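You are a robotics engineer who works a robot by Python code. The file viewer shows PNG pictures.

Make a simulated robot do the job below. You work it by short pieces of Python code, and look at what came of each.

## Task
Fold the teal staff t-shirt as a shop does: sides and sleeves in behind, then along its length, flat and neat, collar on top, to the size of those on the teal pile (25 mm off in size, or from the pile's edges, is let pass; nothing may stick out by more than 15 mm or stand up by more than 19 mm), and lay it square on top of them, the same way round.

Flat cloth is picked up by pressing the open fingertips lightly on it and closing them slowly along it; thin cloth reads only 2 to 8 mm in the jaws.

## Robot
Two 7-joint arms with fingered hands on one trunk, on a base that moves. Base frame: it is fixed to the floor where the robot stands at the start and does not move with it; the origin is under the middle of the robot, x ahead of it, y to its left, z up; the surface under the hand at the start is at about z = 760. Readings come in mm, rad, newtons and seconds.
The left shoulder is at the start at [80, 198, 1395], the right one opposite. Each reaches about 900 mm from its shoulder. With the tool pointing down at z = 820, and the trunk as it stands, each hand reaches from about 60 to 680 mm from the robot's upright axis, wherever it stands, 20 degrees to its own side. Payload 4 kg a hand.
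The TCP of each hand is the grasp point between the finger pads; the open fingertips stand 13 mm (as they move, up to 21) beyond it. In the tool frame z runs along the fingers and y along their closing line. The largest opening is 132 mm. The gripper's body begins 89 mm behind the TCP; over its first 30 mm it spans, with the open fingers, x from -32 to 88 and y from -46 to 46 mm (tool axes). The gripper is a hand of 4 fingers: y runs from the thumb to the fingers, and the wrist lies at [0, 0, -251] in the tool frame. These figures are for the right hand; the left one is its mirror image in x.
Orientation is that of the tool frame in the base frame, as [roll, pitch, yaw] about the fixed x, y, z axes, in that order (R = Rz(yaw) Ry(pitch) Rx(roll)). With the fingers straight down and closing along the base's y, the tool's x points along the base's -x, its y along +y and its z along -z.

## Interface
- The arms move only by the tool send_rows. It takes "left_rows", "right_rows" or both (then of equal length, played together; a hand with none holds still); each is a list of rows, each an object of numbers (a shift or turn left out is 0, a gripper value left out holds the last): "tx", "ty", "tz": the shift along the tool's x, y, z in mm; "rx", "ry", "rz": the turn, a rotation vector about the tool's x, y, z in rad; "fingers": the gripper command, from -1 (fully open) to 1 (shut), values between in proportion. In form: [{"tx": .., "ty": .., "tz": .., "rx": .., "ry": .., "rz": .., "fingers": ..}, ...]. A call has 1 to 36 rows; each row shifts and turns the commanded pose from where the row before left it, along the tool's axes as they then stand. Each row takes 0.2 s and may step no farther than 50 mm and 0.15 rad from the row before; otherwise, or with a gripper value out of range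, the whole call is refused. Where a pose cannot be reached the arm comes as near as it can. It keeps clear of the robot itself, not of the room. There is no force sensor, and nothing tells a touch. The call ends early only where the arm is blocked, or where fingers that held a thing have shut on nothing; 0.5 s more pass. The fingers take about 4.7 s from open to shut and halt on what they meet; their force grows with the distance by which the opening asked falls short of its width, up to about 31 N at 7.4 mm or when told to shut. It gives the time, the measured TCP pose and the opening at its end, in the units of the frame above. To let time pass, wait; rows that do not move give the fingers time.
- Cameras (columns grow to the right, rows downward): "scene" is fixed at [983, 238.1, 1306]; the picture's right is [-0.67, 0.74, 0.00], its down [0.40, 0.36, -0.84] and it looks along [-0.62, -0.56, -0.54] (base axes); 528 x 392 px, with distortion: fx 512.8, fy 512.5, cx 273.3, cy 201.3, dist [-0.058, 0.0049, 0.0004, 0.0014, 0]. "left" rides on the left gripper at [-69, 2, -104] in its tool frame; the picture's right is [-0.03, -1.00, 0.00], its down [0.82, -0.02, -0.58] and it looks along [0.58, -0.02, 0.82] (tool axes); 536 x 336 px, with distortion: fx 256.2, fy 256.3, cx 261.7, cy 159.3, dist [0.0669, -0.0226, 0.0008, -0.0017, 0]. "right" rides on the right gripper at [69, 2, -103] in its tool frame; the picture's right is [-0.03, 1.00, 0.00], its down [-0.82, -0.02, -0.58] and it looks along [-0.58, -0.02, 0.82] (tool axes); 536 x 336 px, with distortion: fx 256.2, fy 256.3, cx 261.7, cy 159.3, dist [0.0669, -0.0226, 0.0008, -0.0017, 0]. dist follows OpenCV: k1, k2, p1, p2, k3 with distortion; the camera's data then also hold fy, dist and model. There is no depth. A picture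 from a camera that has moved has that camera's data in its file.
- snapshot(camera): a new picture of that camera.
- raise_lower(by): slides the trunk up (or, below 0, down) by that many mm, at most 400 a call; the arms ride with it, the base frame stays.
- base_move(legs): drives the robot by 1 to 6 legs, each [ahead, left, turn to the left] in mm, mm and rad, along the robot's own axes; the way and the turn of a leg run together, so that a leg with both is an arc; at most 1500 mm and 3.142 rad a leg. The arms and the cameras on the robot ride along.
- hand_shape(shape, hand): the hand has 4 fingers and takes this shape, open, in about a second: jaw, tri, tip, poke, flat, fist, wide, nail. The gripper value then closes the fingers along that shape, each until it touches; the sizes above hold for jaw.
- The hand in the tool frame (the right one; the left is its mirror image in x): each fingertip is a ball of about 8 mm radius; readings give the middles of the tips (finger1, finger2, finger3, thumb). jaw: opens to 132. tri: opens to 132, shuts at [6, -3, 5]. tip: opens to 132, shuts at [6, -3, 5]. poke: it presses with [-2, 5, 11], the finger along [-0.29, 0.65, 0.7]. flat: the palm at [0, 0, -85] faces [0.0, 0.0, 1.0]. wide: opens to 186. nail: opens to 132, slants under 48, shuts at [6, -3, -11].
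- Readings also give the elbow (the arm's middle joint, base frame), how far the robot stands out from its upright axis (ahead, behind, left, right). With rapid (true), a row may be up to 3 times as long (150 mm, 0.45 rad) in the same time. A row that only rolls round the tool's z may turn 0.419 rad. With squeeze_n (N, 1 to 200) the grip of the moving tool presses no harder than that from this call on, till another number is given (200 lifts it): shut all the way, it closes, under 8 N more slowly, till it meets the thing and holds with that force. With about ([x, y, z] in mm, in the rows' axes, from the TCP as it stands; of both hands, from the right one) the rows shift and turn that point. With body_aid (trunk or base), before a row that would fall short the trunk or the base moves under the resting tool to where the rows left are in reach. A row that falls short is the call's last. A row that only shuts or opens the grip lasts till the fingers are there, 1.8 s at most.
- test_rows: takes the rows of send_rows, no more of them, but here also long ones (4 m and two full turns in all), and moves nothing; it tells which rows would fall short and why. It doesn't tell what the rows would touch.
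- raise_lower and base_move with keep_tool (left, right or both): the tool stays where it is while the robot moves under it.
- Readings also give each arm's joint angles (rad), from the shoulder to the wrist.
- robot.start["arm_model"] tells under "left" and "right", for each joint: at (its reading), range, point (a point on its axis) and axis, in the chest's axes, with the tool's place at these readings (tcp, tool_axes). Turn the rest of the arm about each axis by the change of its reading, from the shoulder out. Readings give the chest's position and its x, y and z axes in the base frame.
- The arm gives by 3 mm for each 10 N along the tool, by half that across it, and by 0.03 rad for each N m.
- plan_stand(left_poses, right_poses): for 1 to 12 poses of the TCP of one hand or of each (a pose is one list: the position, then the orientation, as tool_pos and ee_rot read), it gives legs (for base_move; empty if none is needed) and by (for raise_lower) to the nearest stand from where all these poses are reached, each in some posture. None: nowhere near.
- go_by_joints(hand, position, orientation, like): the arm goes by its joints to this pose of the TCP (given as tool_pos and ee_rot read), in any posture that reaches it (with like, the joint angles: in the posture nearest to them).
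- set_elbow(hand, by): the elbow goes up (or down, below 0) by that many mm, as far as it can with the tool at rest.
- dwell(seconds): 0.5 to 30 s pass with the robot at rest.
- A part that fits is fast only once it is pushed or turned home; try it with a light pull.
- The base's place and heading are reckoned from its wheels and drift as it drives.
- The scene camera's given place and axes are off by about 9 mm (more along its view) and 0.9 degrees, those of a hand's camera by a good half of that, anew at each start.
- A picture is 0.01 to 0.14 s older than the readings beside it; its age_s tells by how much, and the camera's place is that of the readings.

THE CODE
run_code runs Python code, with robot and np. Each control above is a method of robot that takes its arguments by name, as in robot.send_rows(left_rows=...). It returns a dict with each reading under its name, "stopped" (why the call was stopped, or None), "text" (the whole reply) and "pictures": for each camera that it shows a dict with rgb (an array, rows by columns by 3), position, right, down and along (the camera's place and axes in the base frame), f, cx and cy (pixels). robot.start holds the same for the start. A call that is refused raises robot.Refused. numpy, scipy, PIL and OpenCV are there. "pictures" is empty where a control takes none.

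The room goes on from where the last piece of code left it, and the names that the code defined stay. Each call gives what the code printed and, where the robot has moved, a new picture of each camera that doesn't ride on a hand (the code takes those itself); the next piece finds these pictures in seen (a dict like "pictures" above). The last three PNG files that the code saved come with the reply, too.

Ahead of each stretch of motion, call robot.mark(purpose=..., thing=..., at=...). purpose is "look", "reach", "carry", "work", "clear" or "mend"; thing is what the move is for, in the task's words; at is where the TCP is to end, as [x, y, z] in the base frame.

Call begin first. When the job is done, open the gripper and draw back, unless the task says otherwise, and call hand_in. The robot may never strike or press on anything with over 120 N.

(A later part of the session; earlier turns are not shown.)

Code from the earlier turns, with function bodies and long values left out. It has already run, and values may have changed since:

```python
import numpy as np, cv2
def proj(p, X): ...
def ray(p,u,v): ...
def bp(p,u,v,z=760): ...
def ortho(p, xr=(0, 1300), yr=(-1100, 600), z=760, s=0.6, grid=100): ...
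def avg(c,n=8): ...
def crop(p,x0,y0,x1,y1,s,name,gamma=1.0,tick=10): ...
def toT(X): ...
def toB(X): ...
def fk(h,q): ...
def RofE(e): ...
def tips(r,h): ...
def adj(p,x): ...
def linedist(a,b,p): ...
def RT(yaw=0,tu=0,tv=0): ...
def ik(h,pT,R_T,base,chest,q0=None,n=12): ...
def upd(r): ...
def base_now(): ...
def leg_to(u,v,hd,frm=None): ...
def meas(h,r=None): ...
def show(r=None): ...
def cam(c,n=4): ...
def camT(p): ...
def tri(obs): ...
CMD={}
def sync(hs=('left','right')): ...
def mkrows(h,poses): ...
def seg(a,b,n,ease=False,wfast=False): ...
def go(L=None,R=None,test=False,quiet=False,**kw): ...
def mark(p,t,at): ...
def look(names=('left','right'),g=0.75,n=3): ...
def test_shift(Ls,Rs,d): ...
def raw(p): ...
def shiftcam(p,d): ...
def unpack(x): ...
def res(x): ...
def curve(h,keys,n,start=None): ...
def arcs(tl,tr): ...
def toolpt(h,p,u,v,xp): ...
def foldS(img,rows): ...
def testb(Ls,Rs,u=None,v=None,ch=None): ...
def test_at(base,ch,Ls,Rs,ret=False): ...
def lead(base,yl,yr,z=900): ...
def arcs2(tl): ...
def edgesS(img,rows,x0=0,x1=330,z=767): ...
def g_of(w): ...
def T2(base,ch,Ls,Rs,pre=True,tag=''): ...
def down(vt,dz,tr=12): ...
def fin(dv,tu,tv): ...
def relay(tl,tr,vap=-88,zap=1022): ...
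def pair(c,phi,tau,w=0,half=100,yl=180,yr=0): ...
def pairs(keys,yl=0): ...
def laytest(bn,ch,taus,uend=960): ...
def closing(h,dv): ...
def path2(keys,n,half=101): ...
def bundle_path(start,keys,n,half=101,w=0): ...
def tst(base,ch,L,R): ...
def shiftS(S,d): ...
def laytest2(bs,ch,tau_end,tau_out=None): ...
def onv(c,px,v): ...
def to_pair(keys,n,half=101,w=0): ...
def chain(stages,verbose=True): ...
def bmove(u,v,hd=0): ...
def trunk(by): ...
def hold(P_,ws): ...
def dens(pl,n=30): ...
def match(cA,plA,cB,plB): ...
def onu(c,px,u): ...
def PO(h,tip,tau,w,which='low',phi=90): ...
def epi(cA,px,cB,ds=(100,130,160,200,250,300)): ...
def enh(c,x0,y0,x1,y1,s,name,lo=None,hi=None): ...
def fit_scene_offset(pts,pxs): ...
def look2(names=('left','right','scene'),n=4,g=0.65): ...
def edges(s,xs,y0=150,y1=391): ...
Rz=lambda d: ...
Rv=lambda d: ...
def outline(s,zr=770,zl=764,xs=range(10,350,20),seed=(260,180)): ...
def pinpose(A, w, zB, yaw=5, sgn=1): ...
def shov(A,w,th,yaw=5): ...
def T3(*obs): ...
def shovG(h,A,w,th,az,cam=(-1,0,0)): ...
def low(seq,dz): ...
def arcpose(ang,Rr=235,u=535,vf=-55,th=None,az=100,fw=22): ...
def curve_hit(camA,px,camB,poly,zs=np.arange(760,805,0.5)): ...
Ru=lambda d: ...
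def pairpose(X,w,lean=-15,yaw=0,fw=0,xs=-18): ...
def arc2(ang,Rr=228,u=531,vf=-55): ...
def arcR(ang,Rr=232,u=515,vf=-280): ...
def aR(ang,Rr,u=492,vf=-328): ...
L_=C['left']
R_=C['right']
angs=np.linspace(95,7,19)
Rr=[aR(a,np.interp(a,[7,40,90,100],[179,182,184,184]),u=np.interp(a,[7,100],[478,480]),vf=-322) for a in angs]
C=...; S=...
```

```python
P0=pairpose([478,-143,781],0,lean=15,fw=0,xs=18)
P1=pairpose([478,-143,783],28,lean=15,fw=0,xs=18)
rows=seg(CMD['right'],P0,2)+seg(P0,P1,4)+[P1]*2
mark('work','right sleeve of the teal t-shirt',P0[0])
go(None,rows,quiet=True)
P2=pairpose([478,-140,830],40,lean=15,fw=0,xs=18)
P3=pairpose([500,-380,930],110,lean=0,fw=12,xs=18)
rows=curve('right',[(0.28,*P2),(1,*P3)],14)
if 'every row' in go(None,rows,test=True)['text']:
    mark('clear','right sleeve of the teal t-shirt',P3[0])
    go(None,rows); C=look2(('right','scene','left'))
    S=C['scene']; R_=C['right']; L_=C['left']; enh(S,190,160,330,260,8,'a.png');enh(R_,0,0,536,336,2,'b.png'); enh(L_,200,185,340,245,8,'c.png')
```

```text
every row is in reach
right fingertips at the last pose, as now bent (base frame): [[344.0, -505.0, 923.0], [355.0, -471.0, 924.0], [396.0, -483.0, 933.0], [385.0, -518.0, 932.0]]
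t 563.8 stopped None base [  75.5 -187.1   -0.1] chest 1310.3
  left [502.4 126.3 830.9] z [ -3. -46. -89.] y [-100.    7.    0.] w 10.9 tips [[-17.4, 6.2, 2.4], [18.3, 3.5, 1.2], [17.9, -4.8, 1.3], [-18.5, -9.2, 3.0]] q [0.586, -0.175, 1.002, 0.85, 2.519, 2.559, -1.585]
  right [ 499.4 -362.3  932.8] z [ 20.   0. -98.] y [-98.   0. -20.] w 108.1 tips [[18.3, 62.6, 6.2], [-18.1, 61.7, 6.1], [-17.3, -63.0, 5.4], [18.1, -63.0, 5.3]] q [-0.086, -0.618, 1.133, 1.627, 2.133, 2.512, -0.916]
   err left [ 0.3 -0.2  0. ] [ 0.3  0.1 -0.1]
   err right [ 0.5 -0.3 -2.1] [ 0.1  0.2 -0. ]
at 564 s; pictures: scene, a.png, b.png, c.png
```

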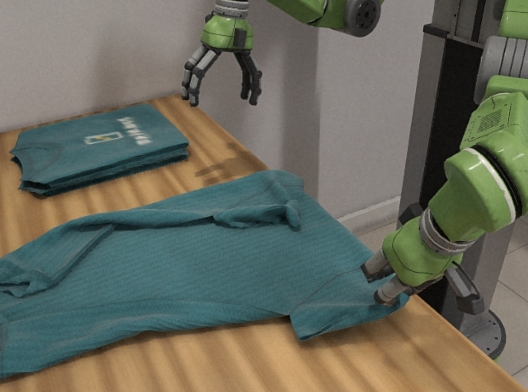

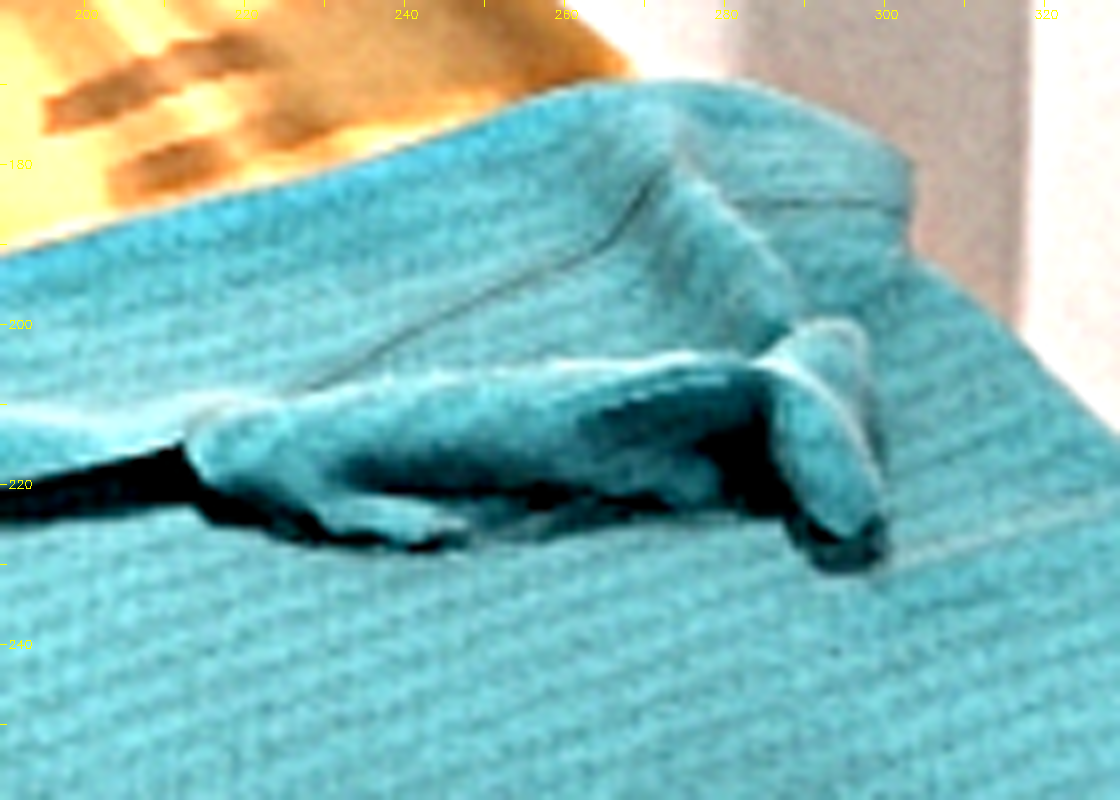

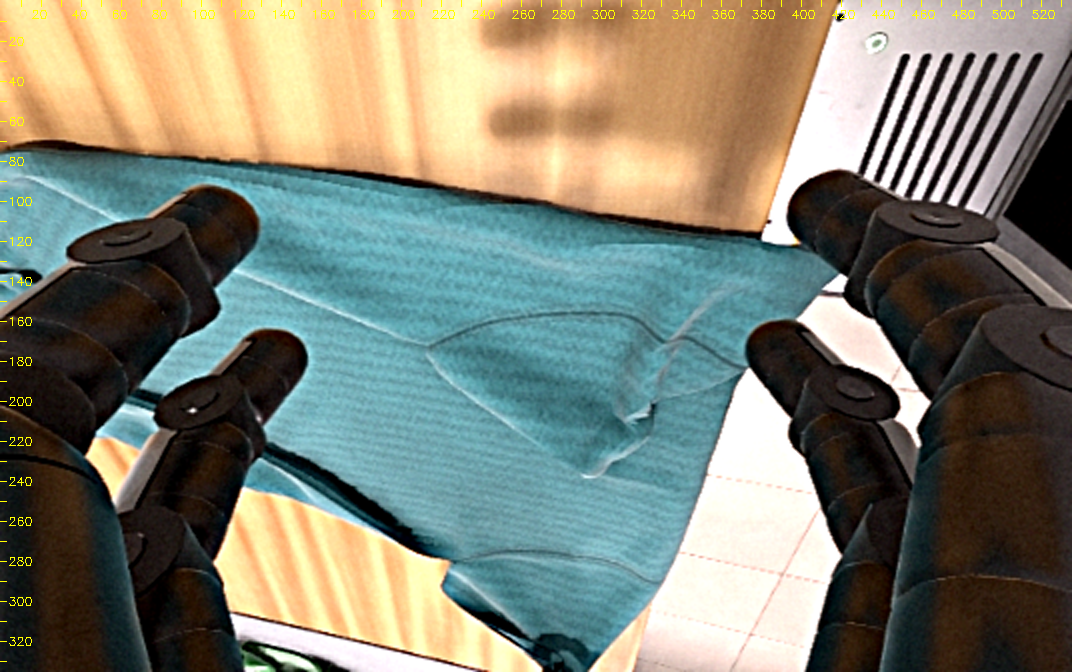

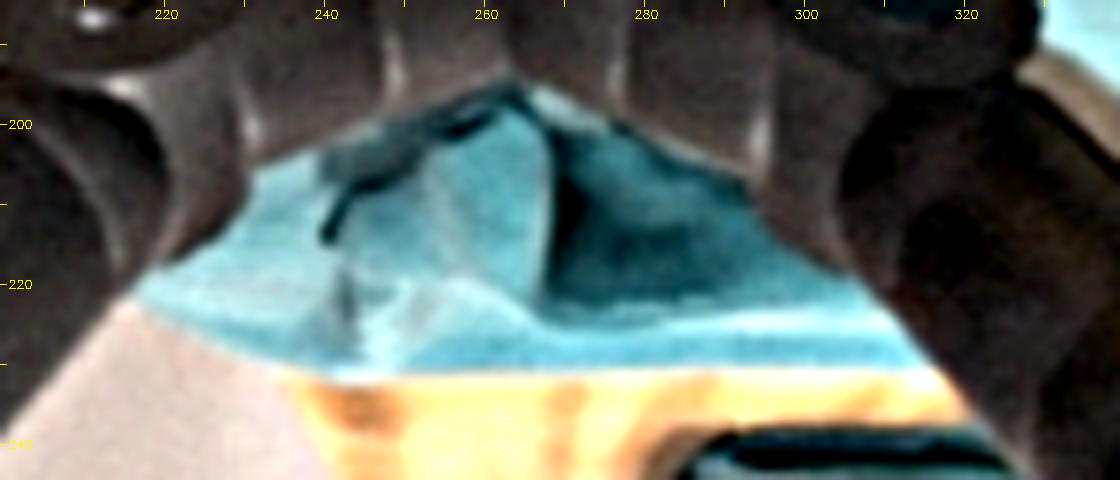

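```python
print('fold',[bp(R_,*p,768) for p in [(25,73),(100,79),(180,88),(260,102),(320,113),(380,120)]])
print('R armpit',tri([(S,(212,215)),(R_,(213,173))]))
print('R armhole',[bp(R_,*p,773) for p in [(250,159),(290,155),(315,158),(340,171),(371,185)]])
print('shoulder',tri([(S,(303,186)),(R_,(372,185))]))
print('corner',tri([(S,(295,227)),(R_,(294,238))]))
print('peak',tri([(S,(293,200)),(L_,(258,220))]), tri([(S,(271,182)),(R_,(333,172))]))
enh(R_,190,100,400,260,5,'b.png')
```

```text
fold [array([ 831.5, -327.8,  768. ]), array([ 729.8, -326.7,  768. ]), array([ 630.3, -322.5,  768. ]), array([ 537.5, -312.2,  768. ]), array([ 471.7, -303.9,  768. ]), array([ 410.9, -300.2,  768. ])]
R armpit (array([ 601.3, -215. ,  782.9]), [0.7, 0.7])
R armhole [array([ 551.6, -236.6,  773. ]), array([ 501. , -248.9,  773. ]), array([ 471.3, -248.1,  773. ]), array([ 440.5, -232.9,  773. ]), array([ 402.5, -217. ,  773. ])]
shoulder (array([ 404.9, -223. ,  778.9]), [1.7, 1.7])
corner (array([ 491.1, -110.7,  783.3]), [3.2, 3.2])
peak (array([ 475.3, -155.7,  799.3]), [6.9, 6.9]) (array([ 456.5, -248.4,  792.3]), [6.4, 6.4])
at 564 s; pictures: b.png
```

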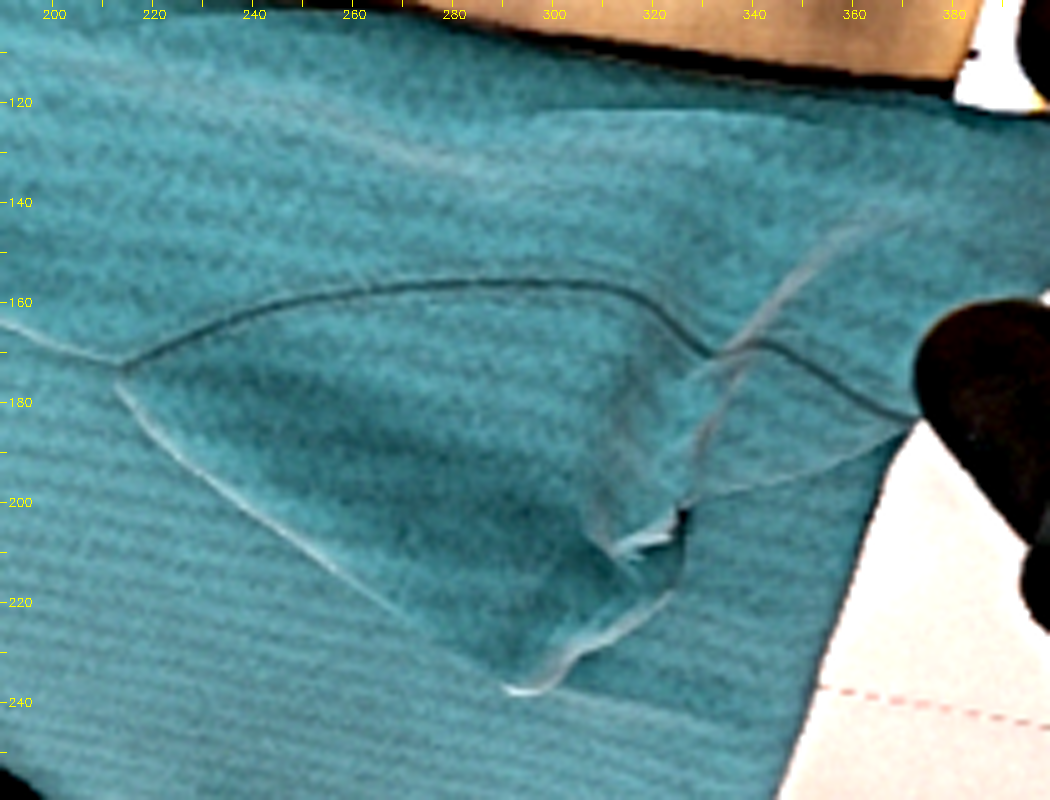

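```python
for z in (785,792,799): print(z,[bp(R_,*p,z) for p in [(360,145),(333,172),(322,192),(313,209),(323,220)]])
crest=[(272,176),(275,182),(284,193),(290,200),(296,201)]
for p in [(333,172),(322,192),(313,209)]: print(curve_hit(R_,p,S,crest,np.arange(770,810,.5)))
cuff=[(212,213),(225,209),(250,206),(276,204),(286,206),(298,222)]
for p in [(225,190),(245,207),(265,220),(290,237)]: print(curve_hit(R_,p,S,cuff,np.arange(770,810,.5)))
print([bp(S,*p,768) for p in [(217,223),(230,226),(246,228),(265,226),(280,224)]])
```

```text
785 [array([ 427.7, -278.6,  785. ]), array([ 449.6, -239.4,  785. ]), array([ 458.4, -206.7,  785. ]), array([ 466.5, -175.3,  785. ]), array([ 451.8, -157.4,  785. ])]
792 [array([ 429.1, -282.8,  792. ]), array([ 450.4, -244.8,  792. ]), array([ 459., -213.,  792.]), array([ 466.8, -182.5,  792. ]), array([ 452.5, -165.1,  792. ])]
799 [array([ 430.6, -287. ,  799. ]), array([ 451.2, -250.1,  799. ]), array([ 459.5, -219.3,  799. ]), array([ 467.2, -189.7,  799. ]), array([ 453.3, -172.8,  799. ])]
(array([ 448.7, -233.3,  777. ]), np.float64(0.1))
(array([ 458.7, -209.9,  788.5]), np.float64(0.5))
(array([ 467. , -186.6,  796. ]), np.float64(0.4))
(array([ 580.8, -200.4,  797. ]), np.float64(1.8))
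(array([ 553.3, -181.6,  804. ]), np.float64(2.9))
(array([ 526.4, -165.8,  807. ]), np.float64(2.5))
(array([ 492.8, -136.5,  804.5]), np.float64(0.1))
[array([ 596.6, -208.3,  768. ]), array([ 580.5, -188.4,  768. ]), array([ 558.9, -168.9,  768. ]), array([ 527.4, -157.3,  768. ]), array([ 501.6, -149.2,  768. ])]
at 564 s; pictures: none, as the robot has not moved
```

```python
n_=np.array([0.54,0.84,0]); c0=np.array([534,-181,0.])
def pad(s,z,yaw=57,w=4,c=c0,n=n_): return pairpose(c+s*n+[0,0,z],w,lean=0,yaw=yaw,fw=0,xs=0)
rows=curve('right',[(0.75,*pad(-3,845)),(1,*pad(0,812))],17)
rows2=curve('right',[(0.2,*pad(-1,806)),(0.5,*pad(-12,799)),(0.8,*pad(-23,789)),(1,*pad(-25,782))],10,start=rows[-1])
if 'every row' in go(None,rows+rows2,test=True)['text']:
    mark('work','right sleeve of the teal t-shirt',rows2[-1][0])
    go(None,rows+rows2); C=look2(('right','scene','left'))
    S=C['scene']; R_=C['right']; L_=C['left']; enh(S,190,160,330,260,8,'a.png');enh(R_,0,0,536,336,2,'b.png'); enh(L_,200,185,340,245,8,'c.png')
```

```text
every row is in reach
right fingertips at the last pose, as now bent (base frame): [[400.0, -401.0, 779.0], [378.0, -372.0, 779.0], [475.0, -293.0, 780.0], [497.0, -321.0, 781.0]]
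t 569.8 stopped None base [  75.5 -187.1   -0.1] chest 1310.3
  left [502.2 126.6 830.9] z [ -3. -46. -89.] y [-100.    7.    0.] w 10.9 tips [[-17.4, 6.2, 2.4], [18.3, 3.5, 1.2], [17.9, -4.8, 1.3], [-18.5, -9.2, 3.0]] q [0.586, -0.178, 1.004, 0.852, 2.519, 2.56, -1.587]
  right [ 521.1 -201.2  785.4] z [  -0.    1. -100.] y [-55. -83.  -0.] w 4.1 tips [[17.9, 9.9, 5.0], [-18.5, 10.2, 4.6], [-16.9, -9.8, 5.2], [17.5, -10.0, 4.8]] q [-0.468, -0.152, 0.778, 1.089, 2.419, 2.121, -1.248]
   err left [0.1 0.1 0. ] [ 0.3  0.1 -0.1]
   err right [ 0.6  0.8 -1.6] [ 0.3  0.1 -0.4]
at 570 s; pictures: scene, a.png, b.png, c.png
```

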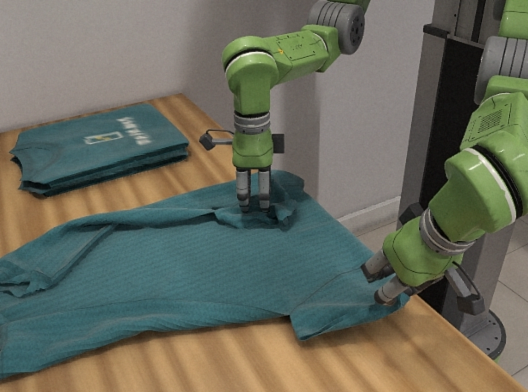

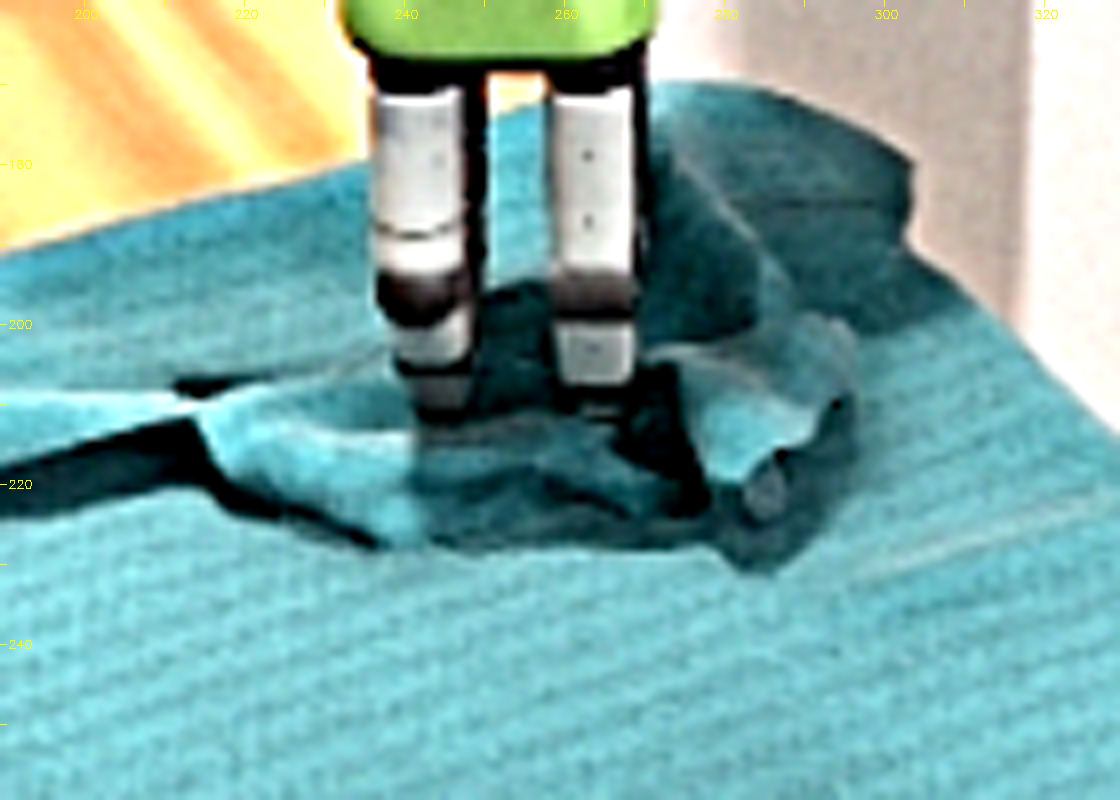

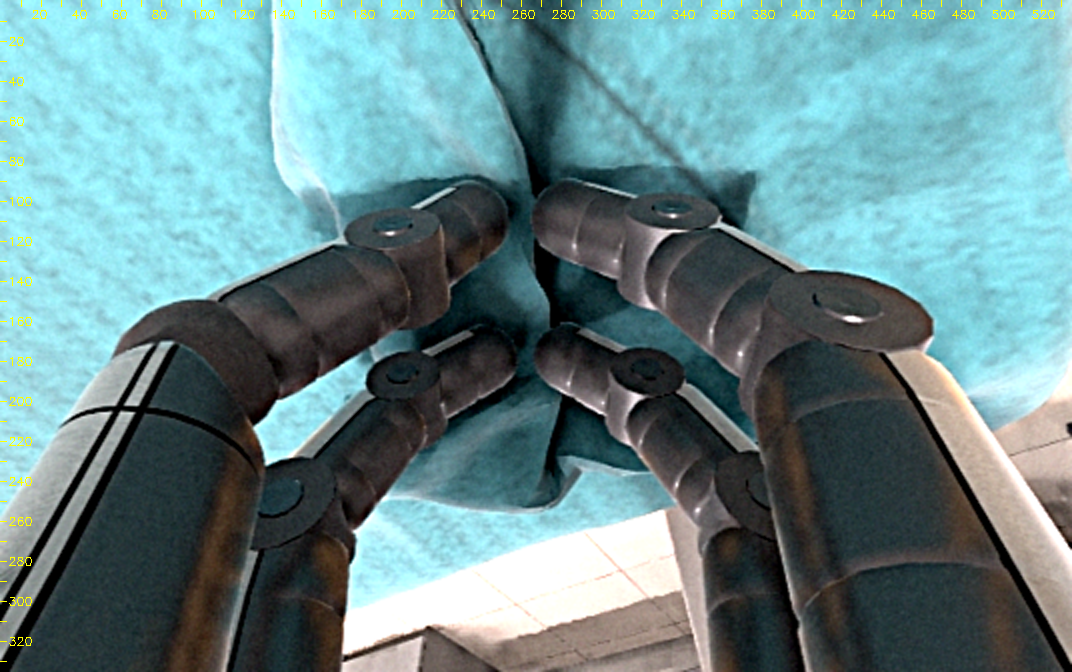

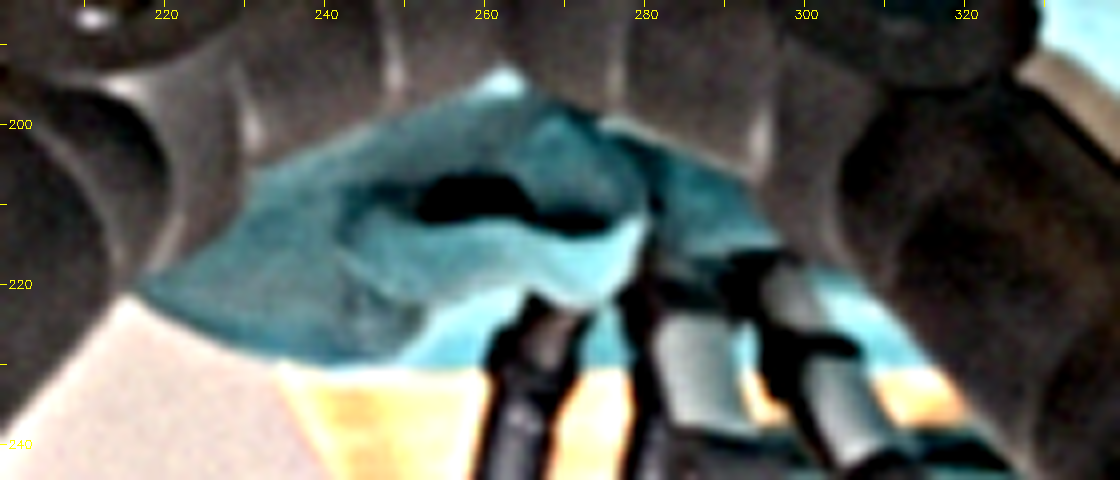

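```python
rows=curve('right',[(0.2,*pad(-23,785)),(0.6,*pad(-12,784.5)),(1,*pad(0,782.5))],7)
mark('work','right sleeve of the teal t-shirt',rows[-1][0])
go(None,rows); C=look2(('right','scene','left'))
S=C['scene']; R_=C['right']; L_=C['left']; enh(S,190,160,330,260,8,'a.png');enh(R_,0,0,536,336,2,'b.png'); enh(L_,200,185,340,245,8,'c.png')
```

```text
t 571.4 stopped None base [  75.5 -187.1   -0.1] chest 1310.3
  left [502.3 126.7 830.7] z [ -3. -46. -89.] y [-100.    7.    0.] w 10.9 tips [[-17.4, 6.2, 2.4], [18.3, 3.5, 1.2], [17.9, -4.8, 1.3], [-18.5, -9.2, 3.0]] q [0.586, -0.178, 1.004, 0.852, 2.519, 2.56, -1.587]
  right [ 534.5 -180.2  785.6] z [  -0.    0. -100.] y [-55. -84.  -0.] w 4.1 tips [[17.9, 9.9, 5.0], [-18.5, 10.2, 4.6], [-16.9, -9.8, 5.2], [17.5, -10.0, 4.8]] q [-0.497, -0.056, 0.735, 1.021, 2.433, 2.098, -1.208]
   err left [ 0.3  0.2 -0.2] [ 0.3  0.1 -0.1]
   err right [ 0.5  0.8 -1.9] [ 0.2  0.2 -0.3]
at 572 s; pictures: scene, a.png, b.png, c.png
```

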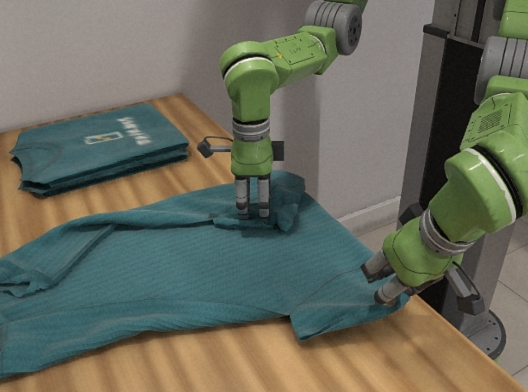

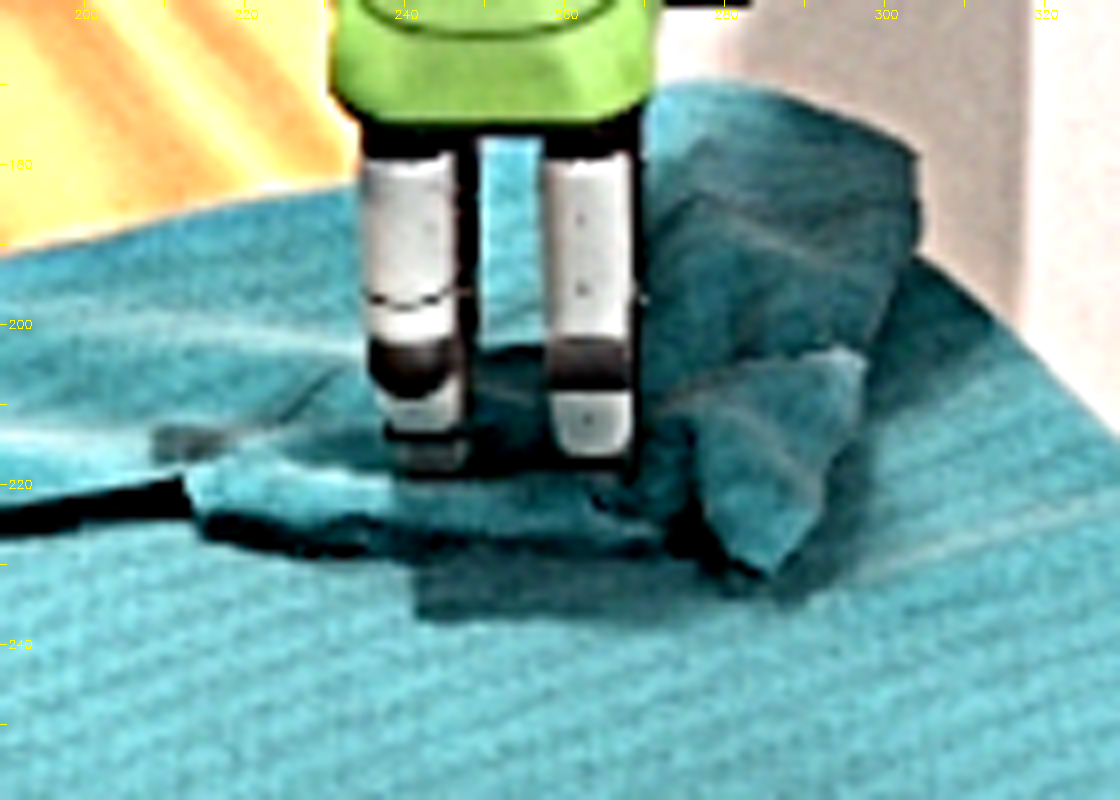

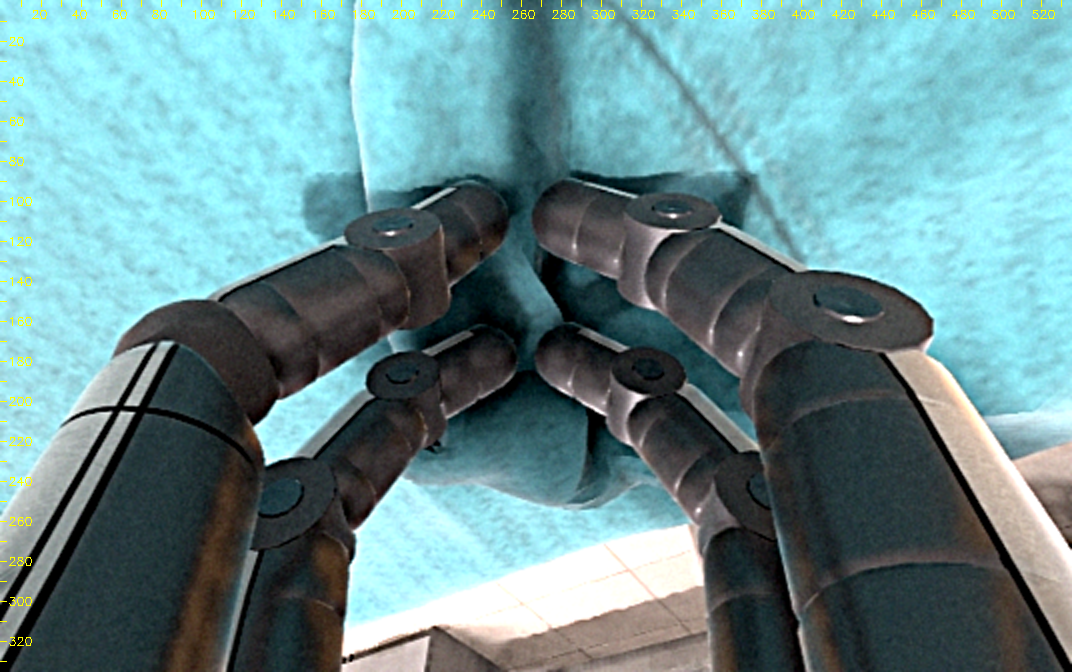

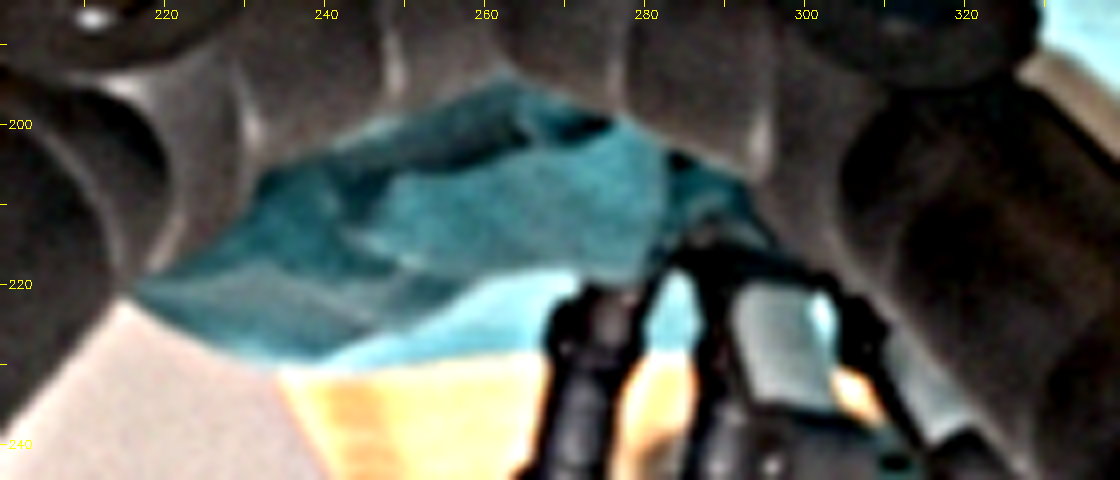

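```python
L0=pairpose([503,150,781],0,lean=-20,yaw=-4)
L1=pairpose([503,150,783],30,lean=-20,yaw=-4)
L2=pairpose([506,140,850],50,lean=-20,yaw=-4)
Lr=seg(CMD['left'],L0,4)+seg(L0,L1,4)+[L1]*2+seg(L1,L2,5)
Pa=pairpose([500,-135,845],70,lean=15,fw=3,xs=18)
Rr=curve('right',[(0.25,*pad(0,830)),(1,*Pa)],15)
if 'every row' in go(Lr,Rr,test=True)['text']:
    mark('mend','sleeves of the teal t-shirt',Pa[0])
    go(Lr,Rr); C=look2(('right','scene','left'))
    S=C['scene']; R_=C['right']; L_=C['left']
```

```text
every row is in reach
left fingertips at the last pose, as now bent (base frame): [[520.0, -14.0, 853.0], [509.0, -45.0, 866.0], [518.0, -49.0, 866.0], [534.0, -18.0, 851.0]]
right fingertips at the last pose, as now bent (base frame): [[429.0, -274.0, 843.0], [439.0, -241.0, 852.0], [458.0, -247.0, 853.0], [448.0, -280.0, 844.0]]
t 575.1 stopped None base [  75.5 -187.1   -0.1] chest 1310.3
  left [504.9 125.2 861. ] z [ -2. -34. -94.] y [-100.    7.   -0.] w 50.0 tips [[-18.1, 33.4, 5.2], [18.1, 33.4, 4.7], [18.0, -32.8, 4.9], [-19.0, -33.1, 5.2]] q [0.52, -0.283, 1.129, 0.951, 2.391, 2.601, -1.559]
  right [ 500.  -118.5  853.4] z [  5.  26. -96.] y [-100.   -0.   -5.] w 69.4 tips [[17.7, 42.1, 4.1], [-17.9, 42.0, 4.6], [-18.2, -42.3, 5.6], [18.0, -43.2, 5.9]] q [-0.548, -0.157, 0.707, 1.391, 2.58, 2.183, -0.171]
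   err left [-0.   0.4  0.1] [-0.  -0.2 -0.1]
   err right [ 0.5  0.5 -1.1] [0.2 0.2 0. ]
at 575 s; pictures: scene, right.png, scene.png, left.png
```

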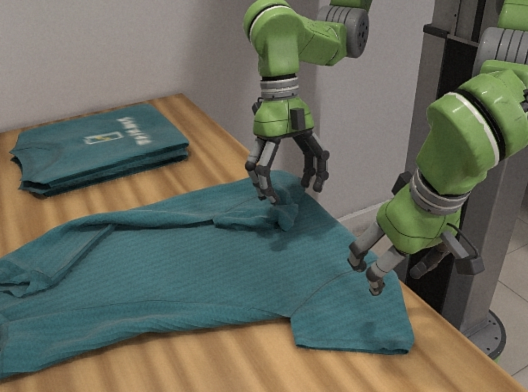

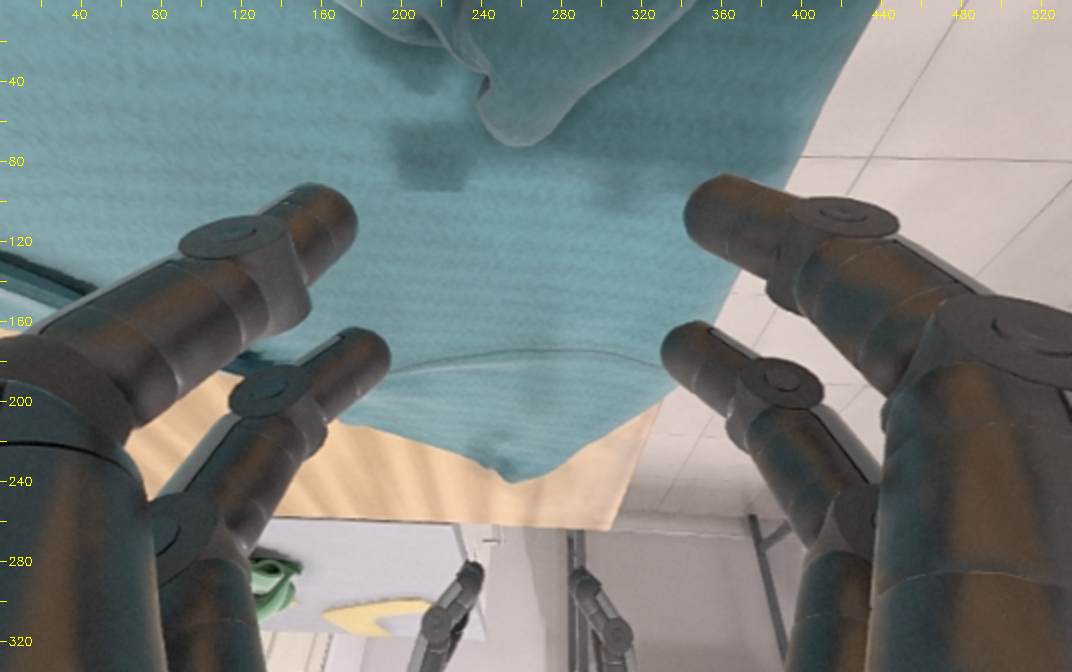

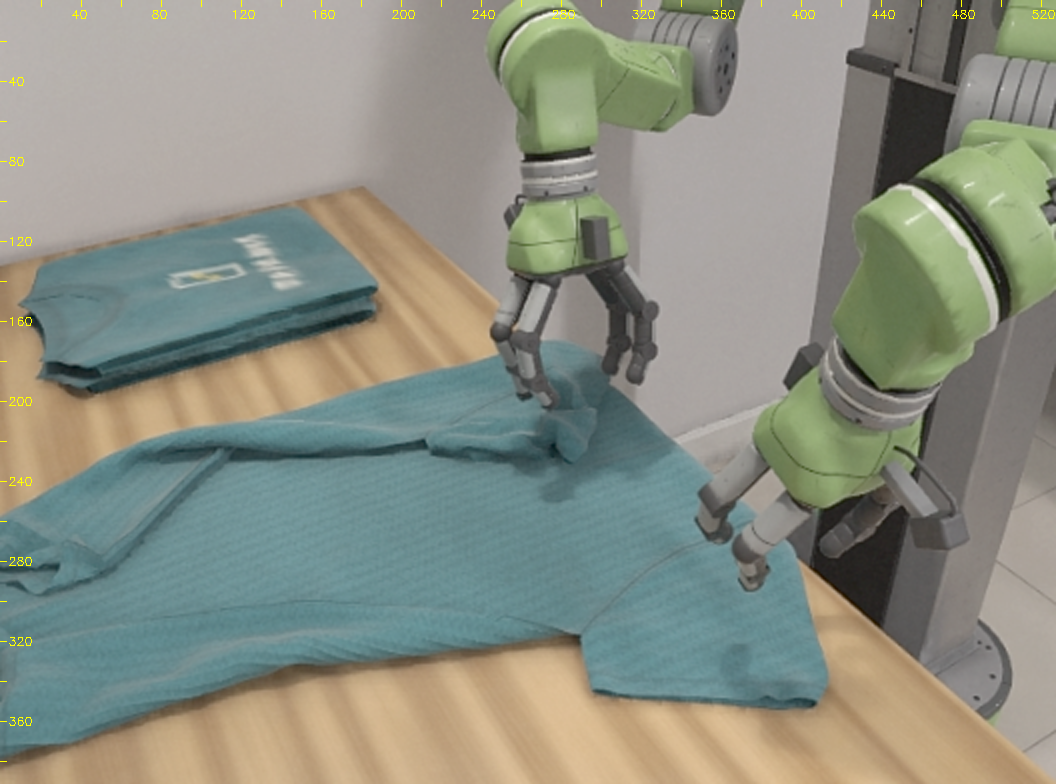

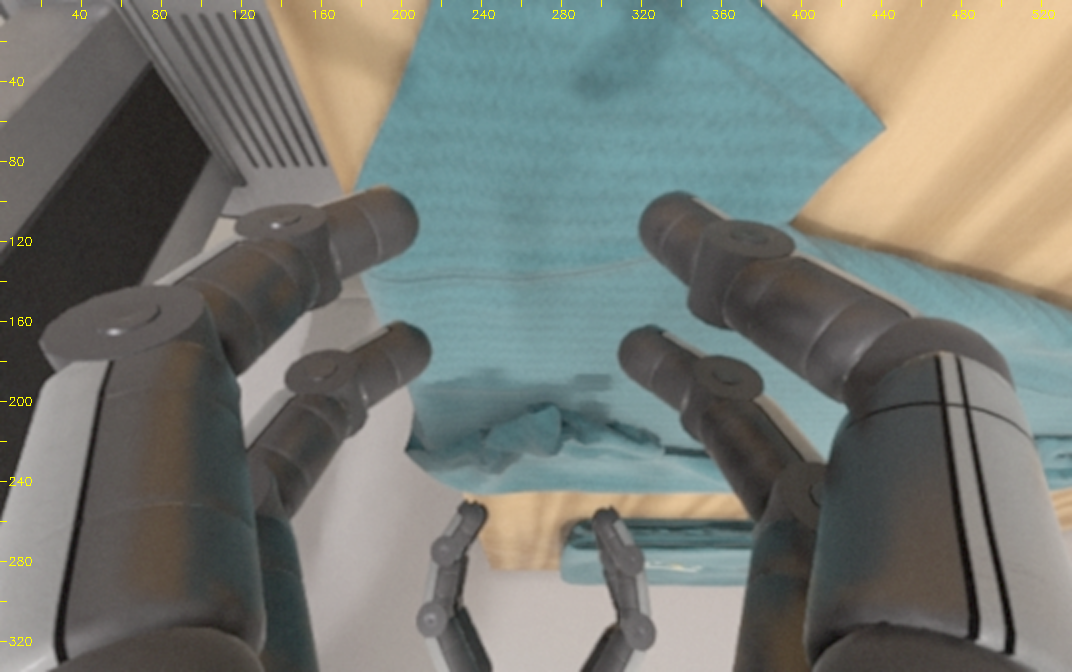

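```python
print(tri([(S,(285,230)),(R_,(260,72)),(L_,(275,202))]))
for z in (778,790): print(z,[bp(R_,*p,z) for p in [(260,72),(238,52),(243,35),(205,20),(290,48),(320,25),(345,2)]])
print('left sleeve: lower',bp(L_,442,63,764),bp(S,296,346,764),'armpit',bp(L_,395,109,768),'outer',bp(S,410,352,766),bp(R_,257,241,766))
enh(S,190,160,330,260,8,'a.png'); enh(L_,195,180,345,255,8,'c.png')
```

```text
(array([ 508.7, -112.2,  778.2]), [4.7, 4.2, 3.2])
778 [array([ 505.2, -109.5,  778. ]), array([ 518.6, -123.2,  778. ]), array([ 514.6, -133.6,  778. ]), array([ 535.6, -141.7,  778. ]), array([ 486.4, -125.8,  778. ]), array([ 470.3, -139. ,  778. ]), array([ 459.1, -150.3,  778. ])]
790 [array([ 504.5, -117. ,  790. ]), array([ 516.8, -129.6,  790. ]), array([ 513.1, -139.2,  790. ]), array([ 532.5, -146.7,  790. ]), array([ 487.1, -132.1,  790. ]), array([ 472.3, -144.2,  790. ]), array([ 461.9, -154.6,  790. ])]
left sleeve: lower [634.5  98.2 764. ] [621.3  96.8 764. ] armpit [615.5  57.1 768. ] outer [498.9 182.5 766. ] [519.5 213.  766. ]
at 575 s; pictures: a.png, c.png
```

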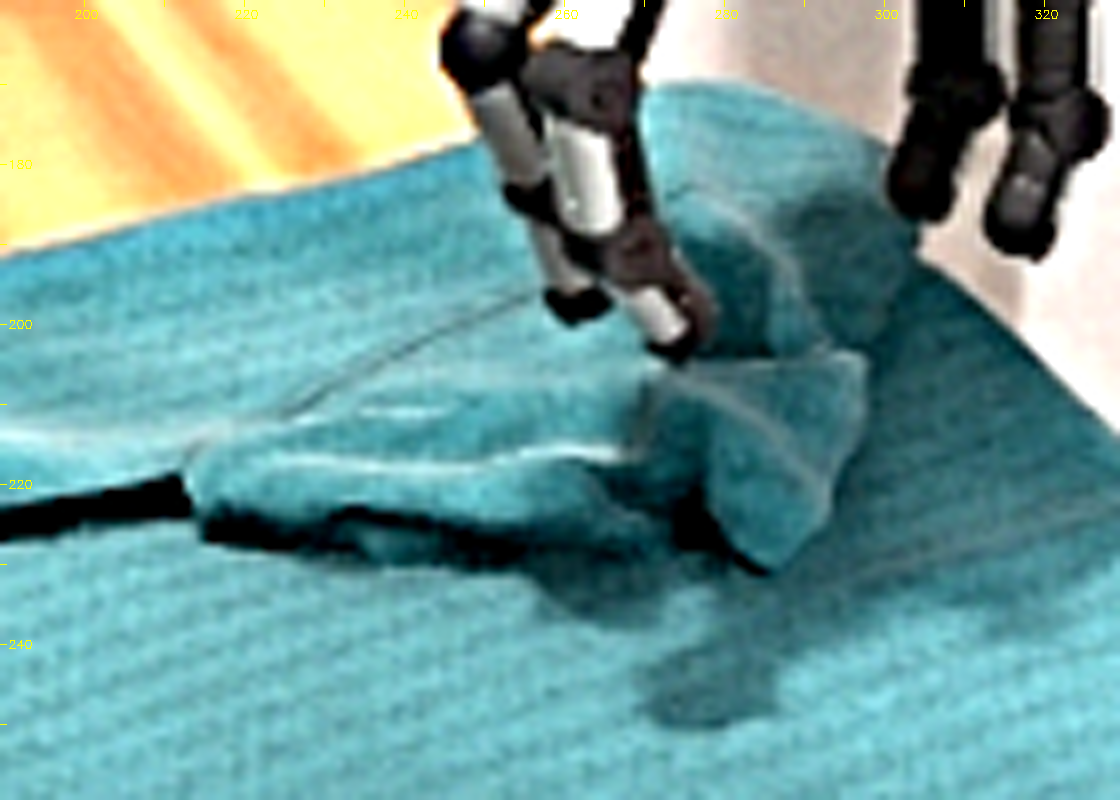

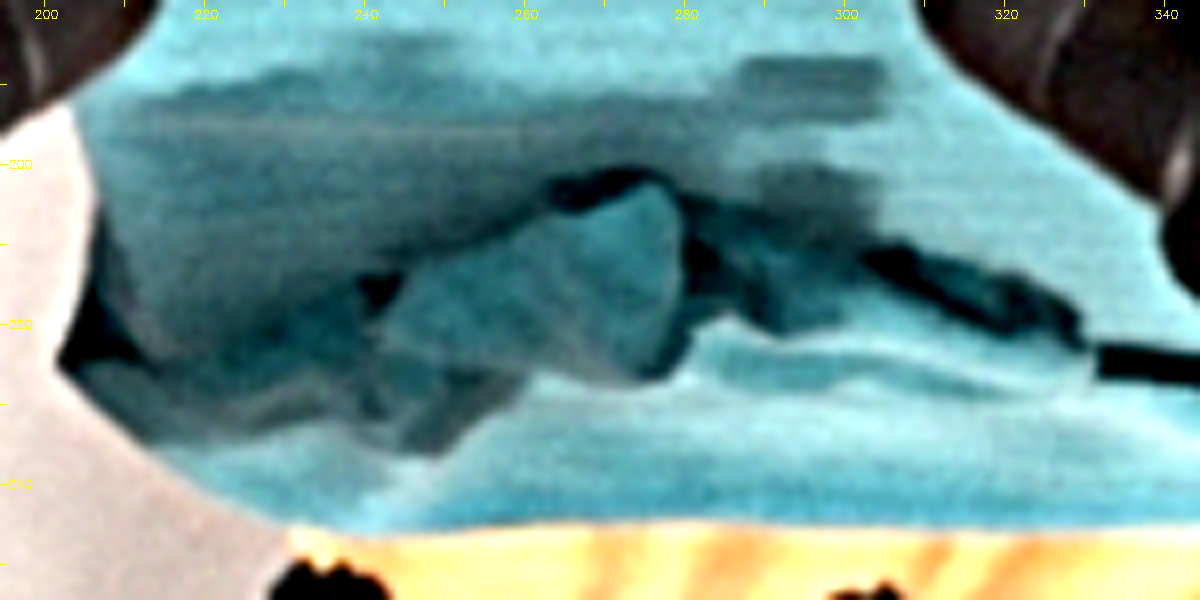

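```python
Pc=pairpose([500,-129,783],58,lean=15,fw=0,xs=18)
Pd=pairpose([500,-129,781],0,lean=15,fw=0,xs=18)
rows=seg(CMD['right'],Pc,5,ease=True)+seg(Pc,Pd,10)+[Pd]*2
mark('mend','right sleeve corner of the teal t-shirt',Pd[0])
go(None,rows); C=look2(('right','scene','left'))
```

```text
t 579.7 stopped None base [  75.5 -187.1   -0.1] chest 1310.3
  left [505.  125.2 860.6] z [ -2. -34. -94.] y [-100.    7.   -0.] w 50.0 tips [[-18.1, 33.4, 5.2], [18.1, 33.4, 4.7], [18.0, -32.8, 4.9], [-19.0, -33.1, 5.2]] q [0.522, -0.283, 1.129, 0.949, 2.393, 2.601, -1.56]
  right [ 500.6 -113.1  788.7] z [ -0.  26. -96.] y [-100.    0.    0.] w 13.9 tips [[18.0, 7.1, 0.7], [-18.0, 3.7, 1.2], [-18.6, -4.7, 0.4], [17.3, -9.1, 2.3]] q [-0.543, -0.077, 0.55, 1.285, 2.719, 1.977, -0.075]
   err left [ 0.1  0.4 -0.3] [-0.  -0.2 -0.1]
   err right [ 0.6 -0.2 -1.8] [ 0.3  0.1 -0.3]
at 580 s; pictures: scene, right.png, scene.png, left.png
```

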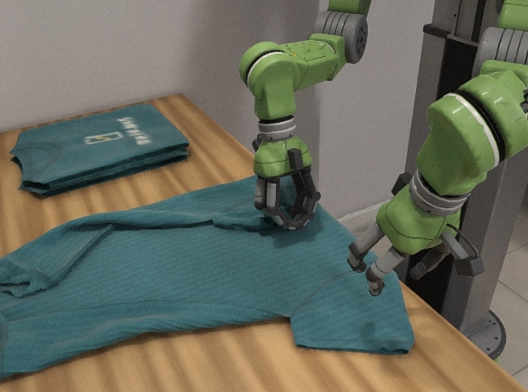

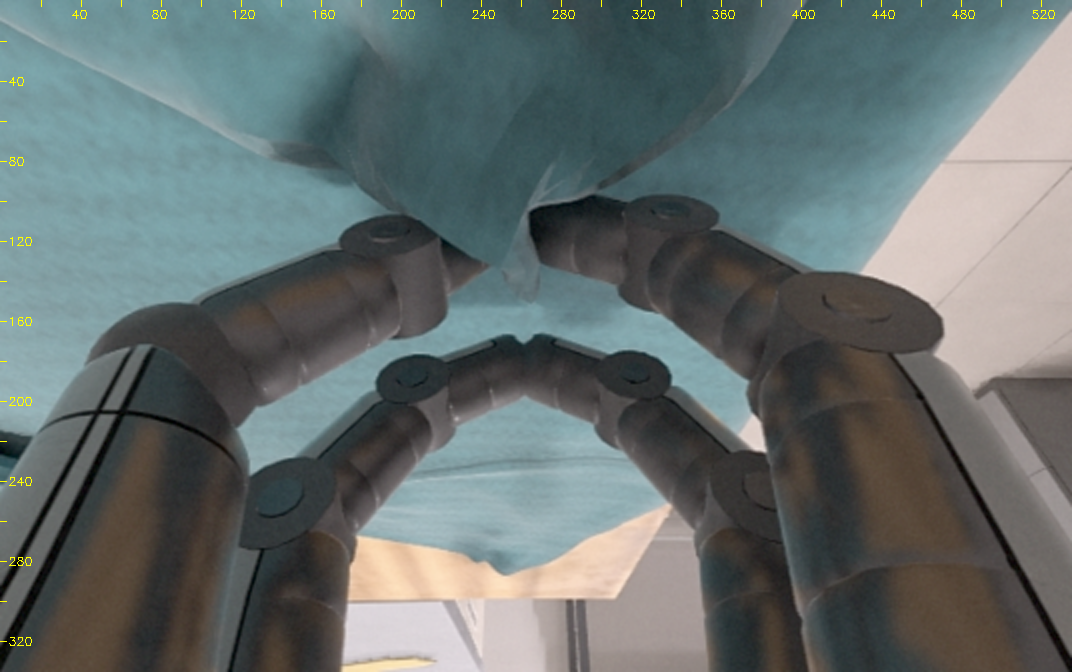

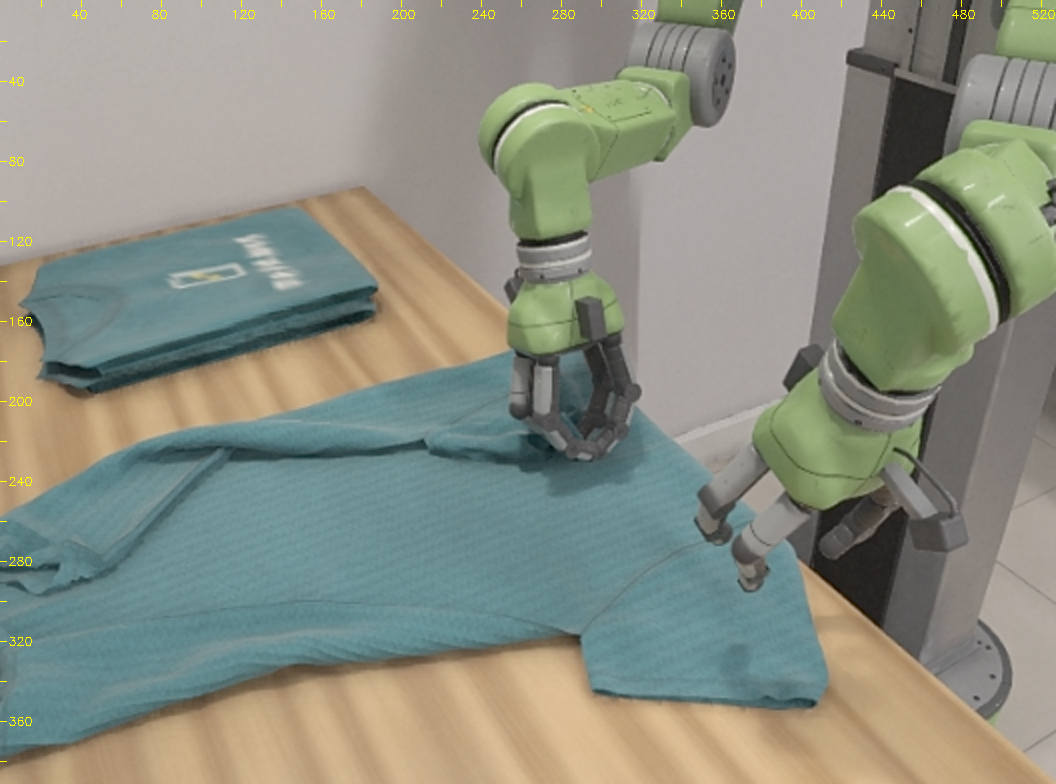

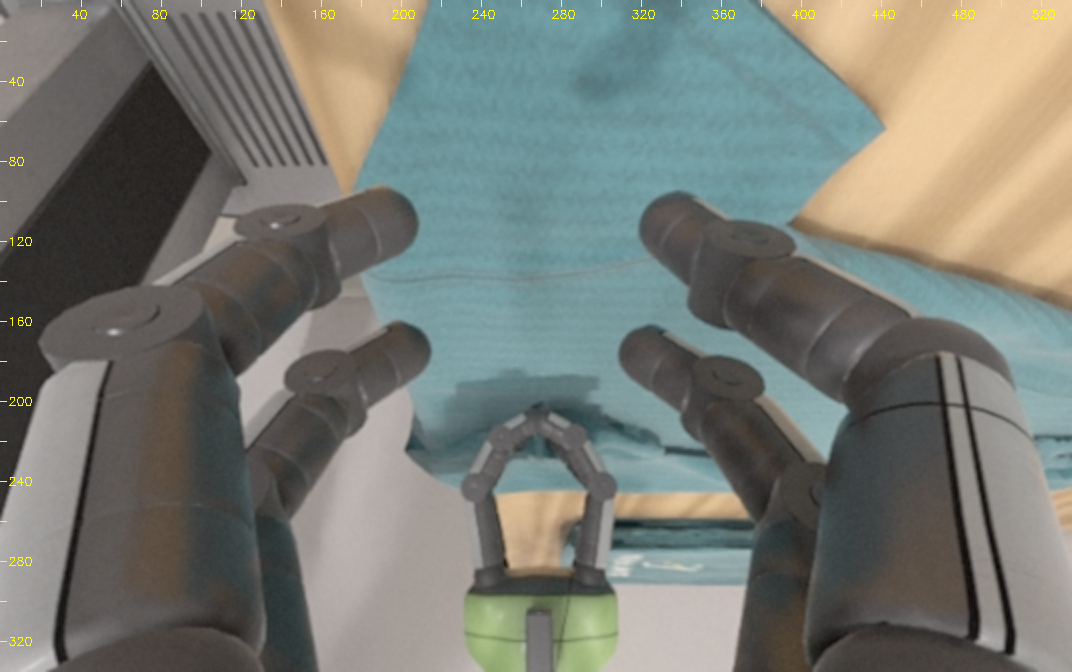

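```python
angs=np.linspace(9,85,16)
Rr=[aR(a,np.interp(a,[4.5,30,90,100],[193,188,186,184]),u=np.interp(a,[4.5,85],[500,488]),vf=-322) for a in angs]
Lw=pairpose([605,-150,890],60,lean=-35,yaw=0,fw=0,xs=18)
Lr=[CMD['left']]*2+curve('left',[(0.5,*pairpose([570,10,890],55,lean=-28,yaw=-2,fw=0,xs=0)),(1,*Lw)],14)
if 'every row' in go(Lr,Rr,test=True)['text']:
    mark('mend','right sleeve of the teal t-shirt',Rr[-1][0])
    go(Lr,Rr); C=look2(('right','scene','left'))
    S=C['scene']; R_=C['right']; L_=C['left']
```

```text
every row is in reach
left fingertips at the last pose, as now bent (base frame): [[511.0, -285.0, 869.0], [502.0, -313.0, 890.0], [565.0, -333.0, 890.0], [574.0, -304.0, 868.0]]
right fingertips at the last pose, as now bent (base frame): [[367.0, -436.0, 951.0], [377.0, -404.0, 963.0], [385.0, -407.0, 967.0], [383.0, -441.0, 954.0]]
t 584.2 stopped None base [  75.5 -187.1   -0.1] chest 1307.5
  left [ 605.2 -131.3  882.5] z [ -0. -57. -82.] y [-100.    0.    0.] w 59.5 tips [[-17.7, 37.0, 4.0], [17.6, 36.8, 5.1], [17.7, -37.0, 4.8], [-18.9, -37.7, 4.4]] q [0.012, 0.23, 0.276, 1.428, 2.88, 2.393, -0.7]
  right [ 486.  -291.2  959.5] z [ 26.  34. -90.] y [-96.   0. -27.] w 13.6 tips [[18.0, 7.1, 0.7], [-18.0, 3.7, 1.2], [-17.7, -5.0, 1.0], [17.3, -9.1, 2.3]] q [-0.042, -0.654, 1.066, 1.796, 2.567, 2.426, -0.766]
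   err left [ 0.2  1.1 -1.3] [ 0.1  0.2 -0. ]
   err right [ 0.9 -0.6 -2.3] [ 0.3  0.1 -0.1]
at 584 s; pictures: scene, right.png, scene.png, left.png
```

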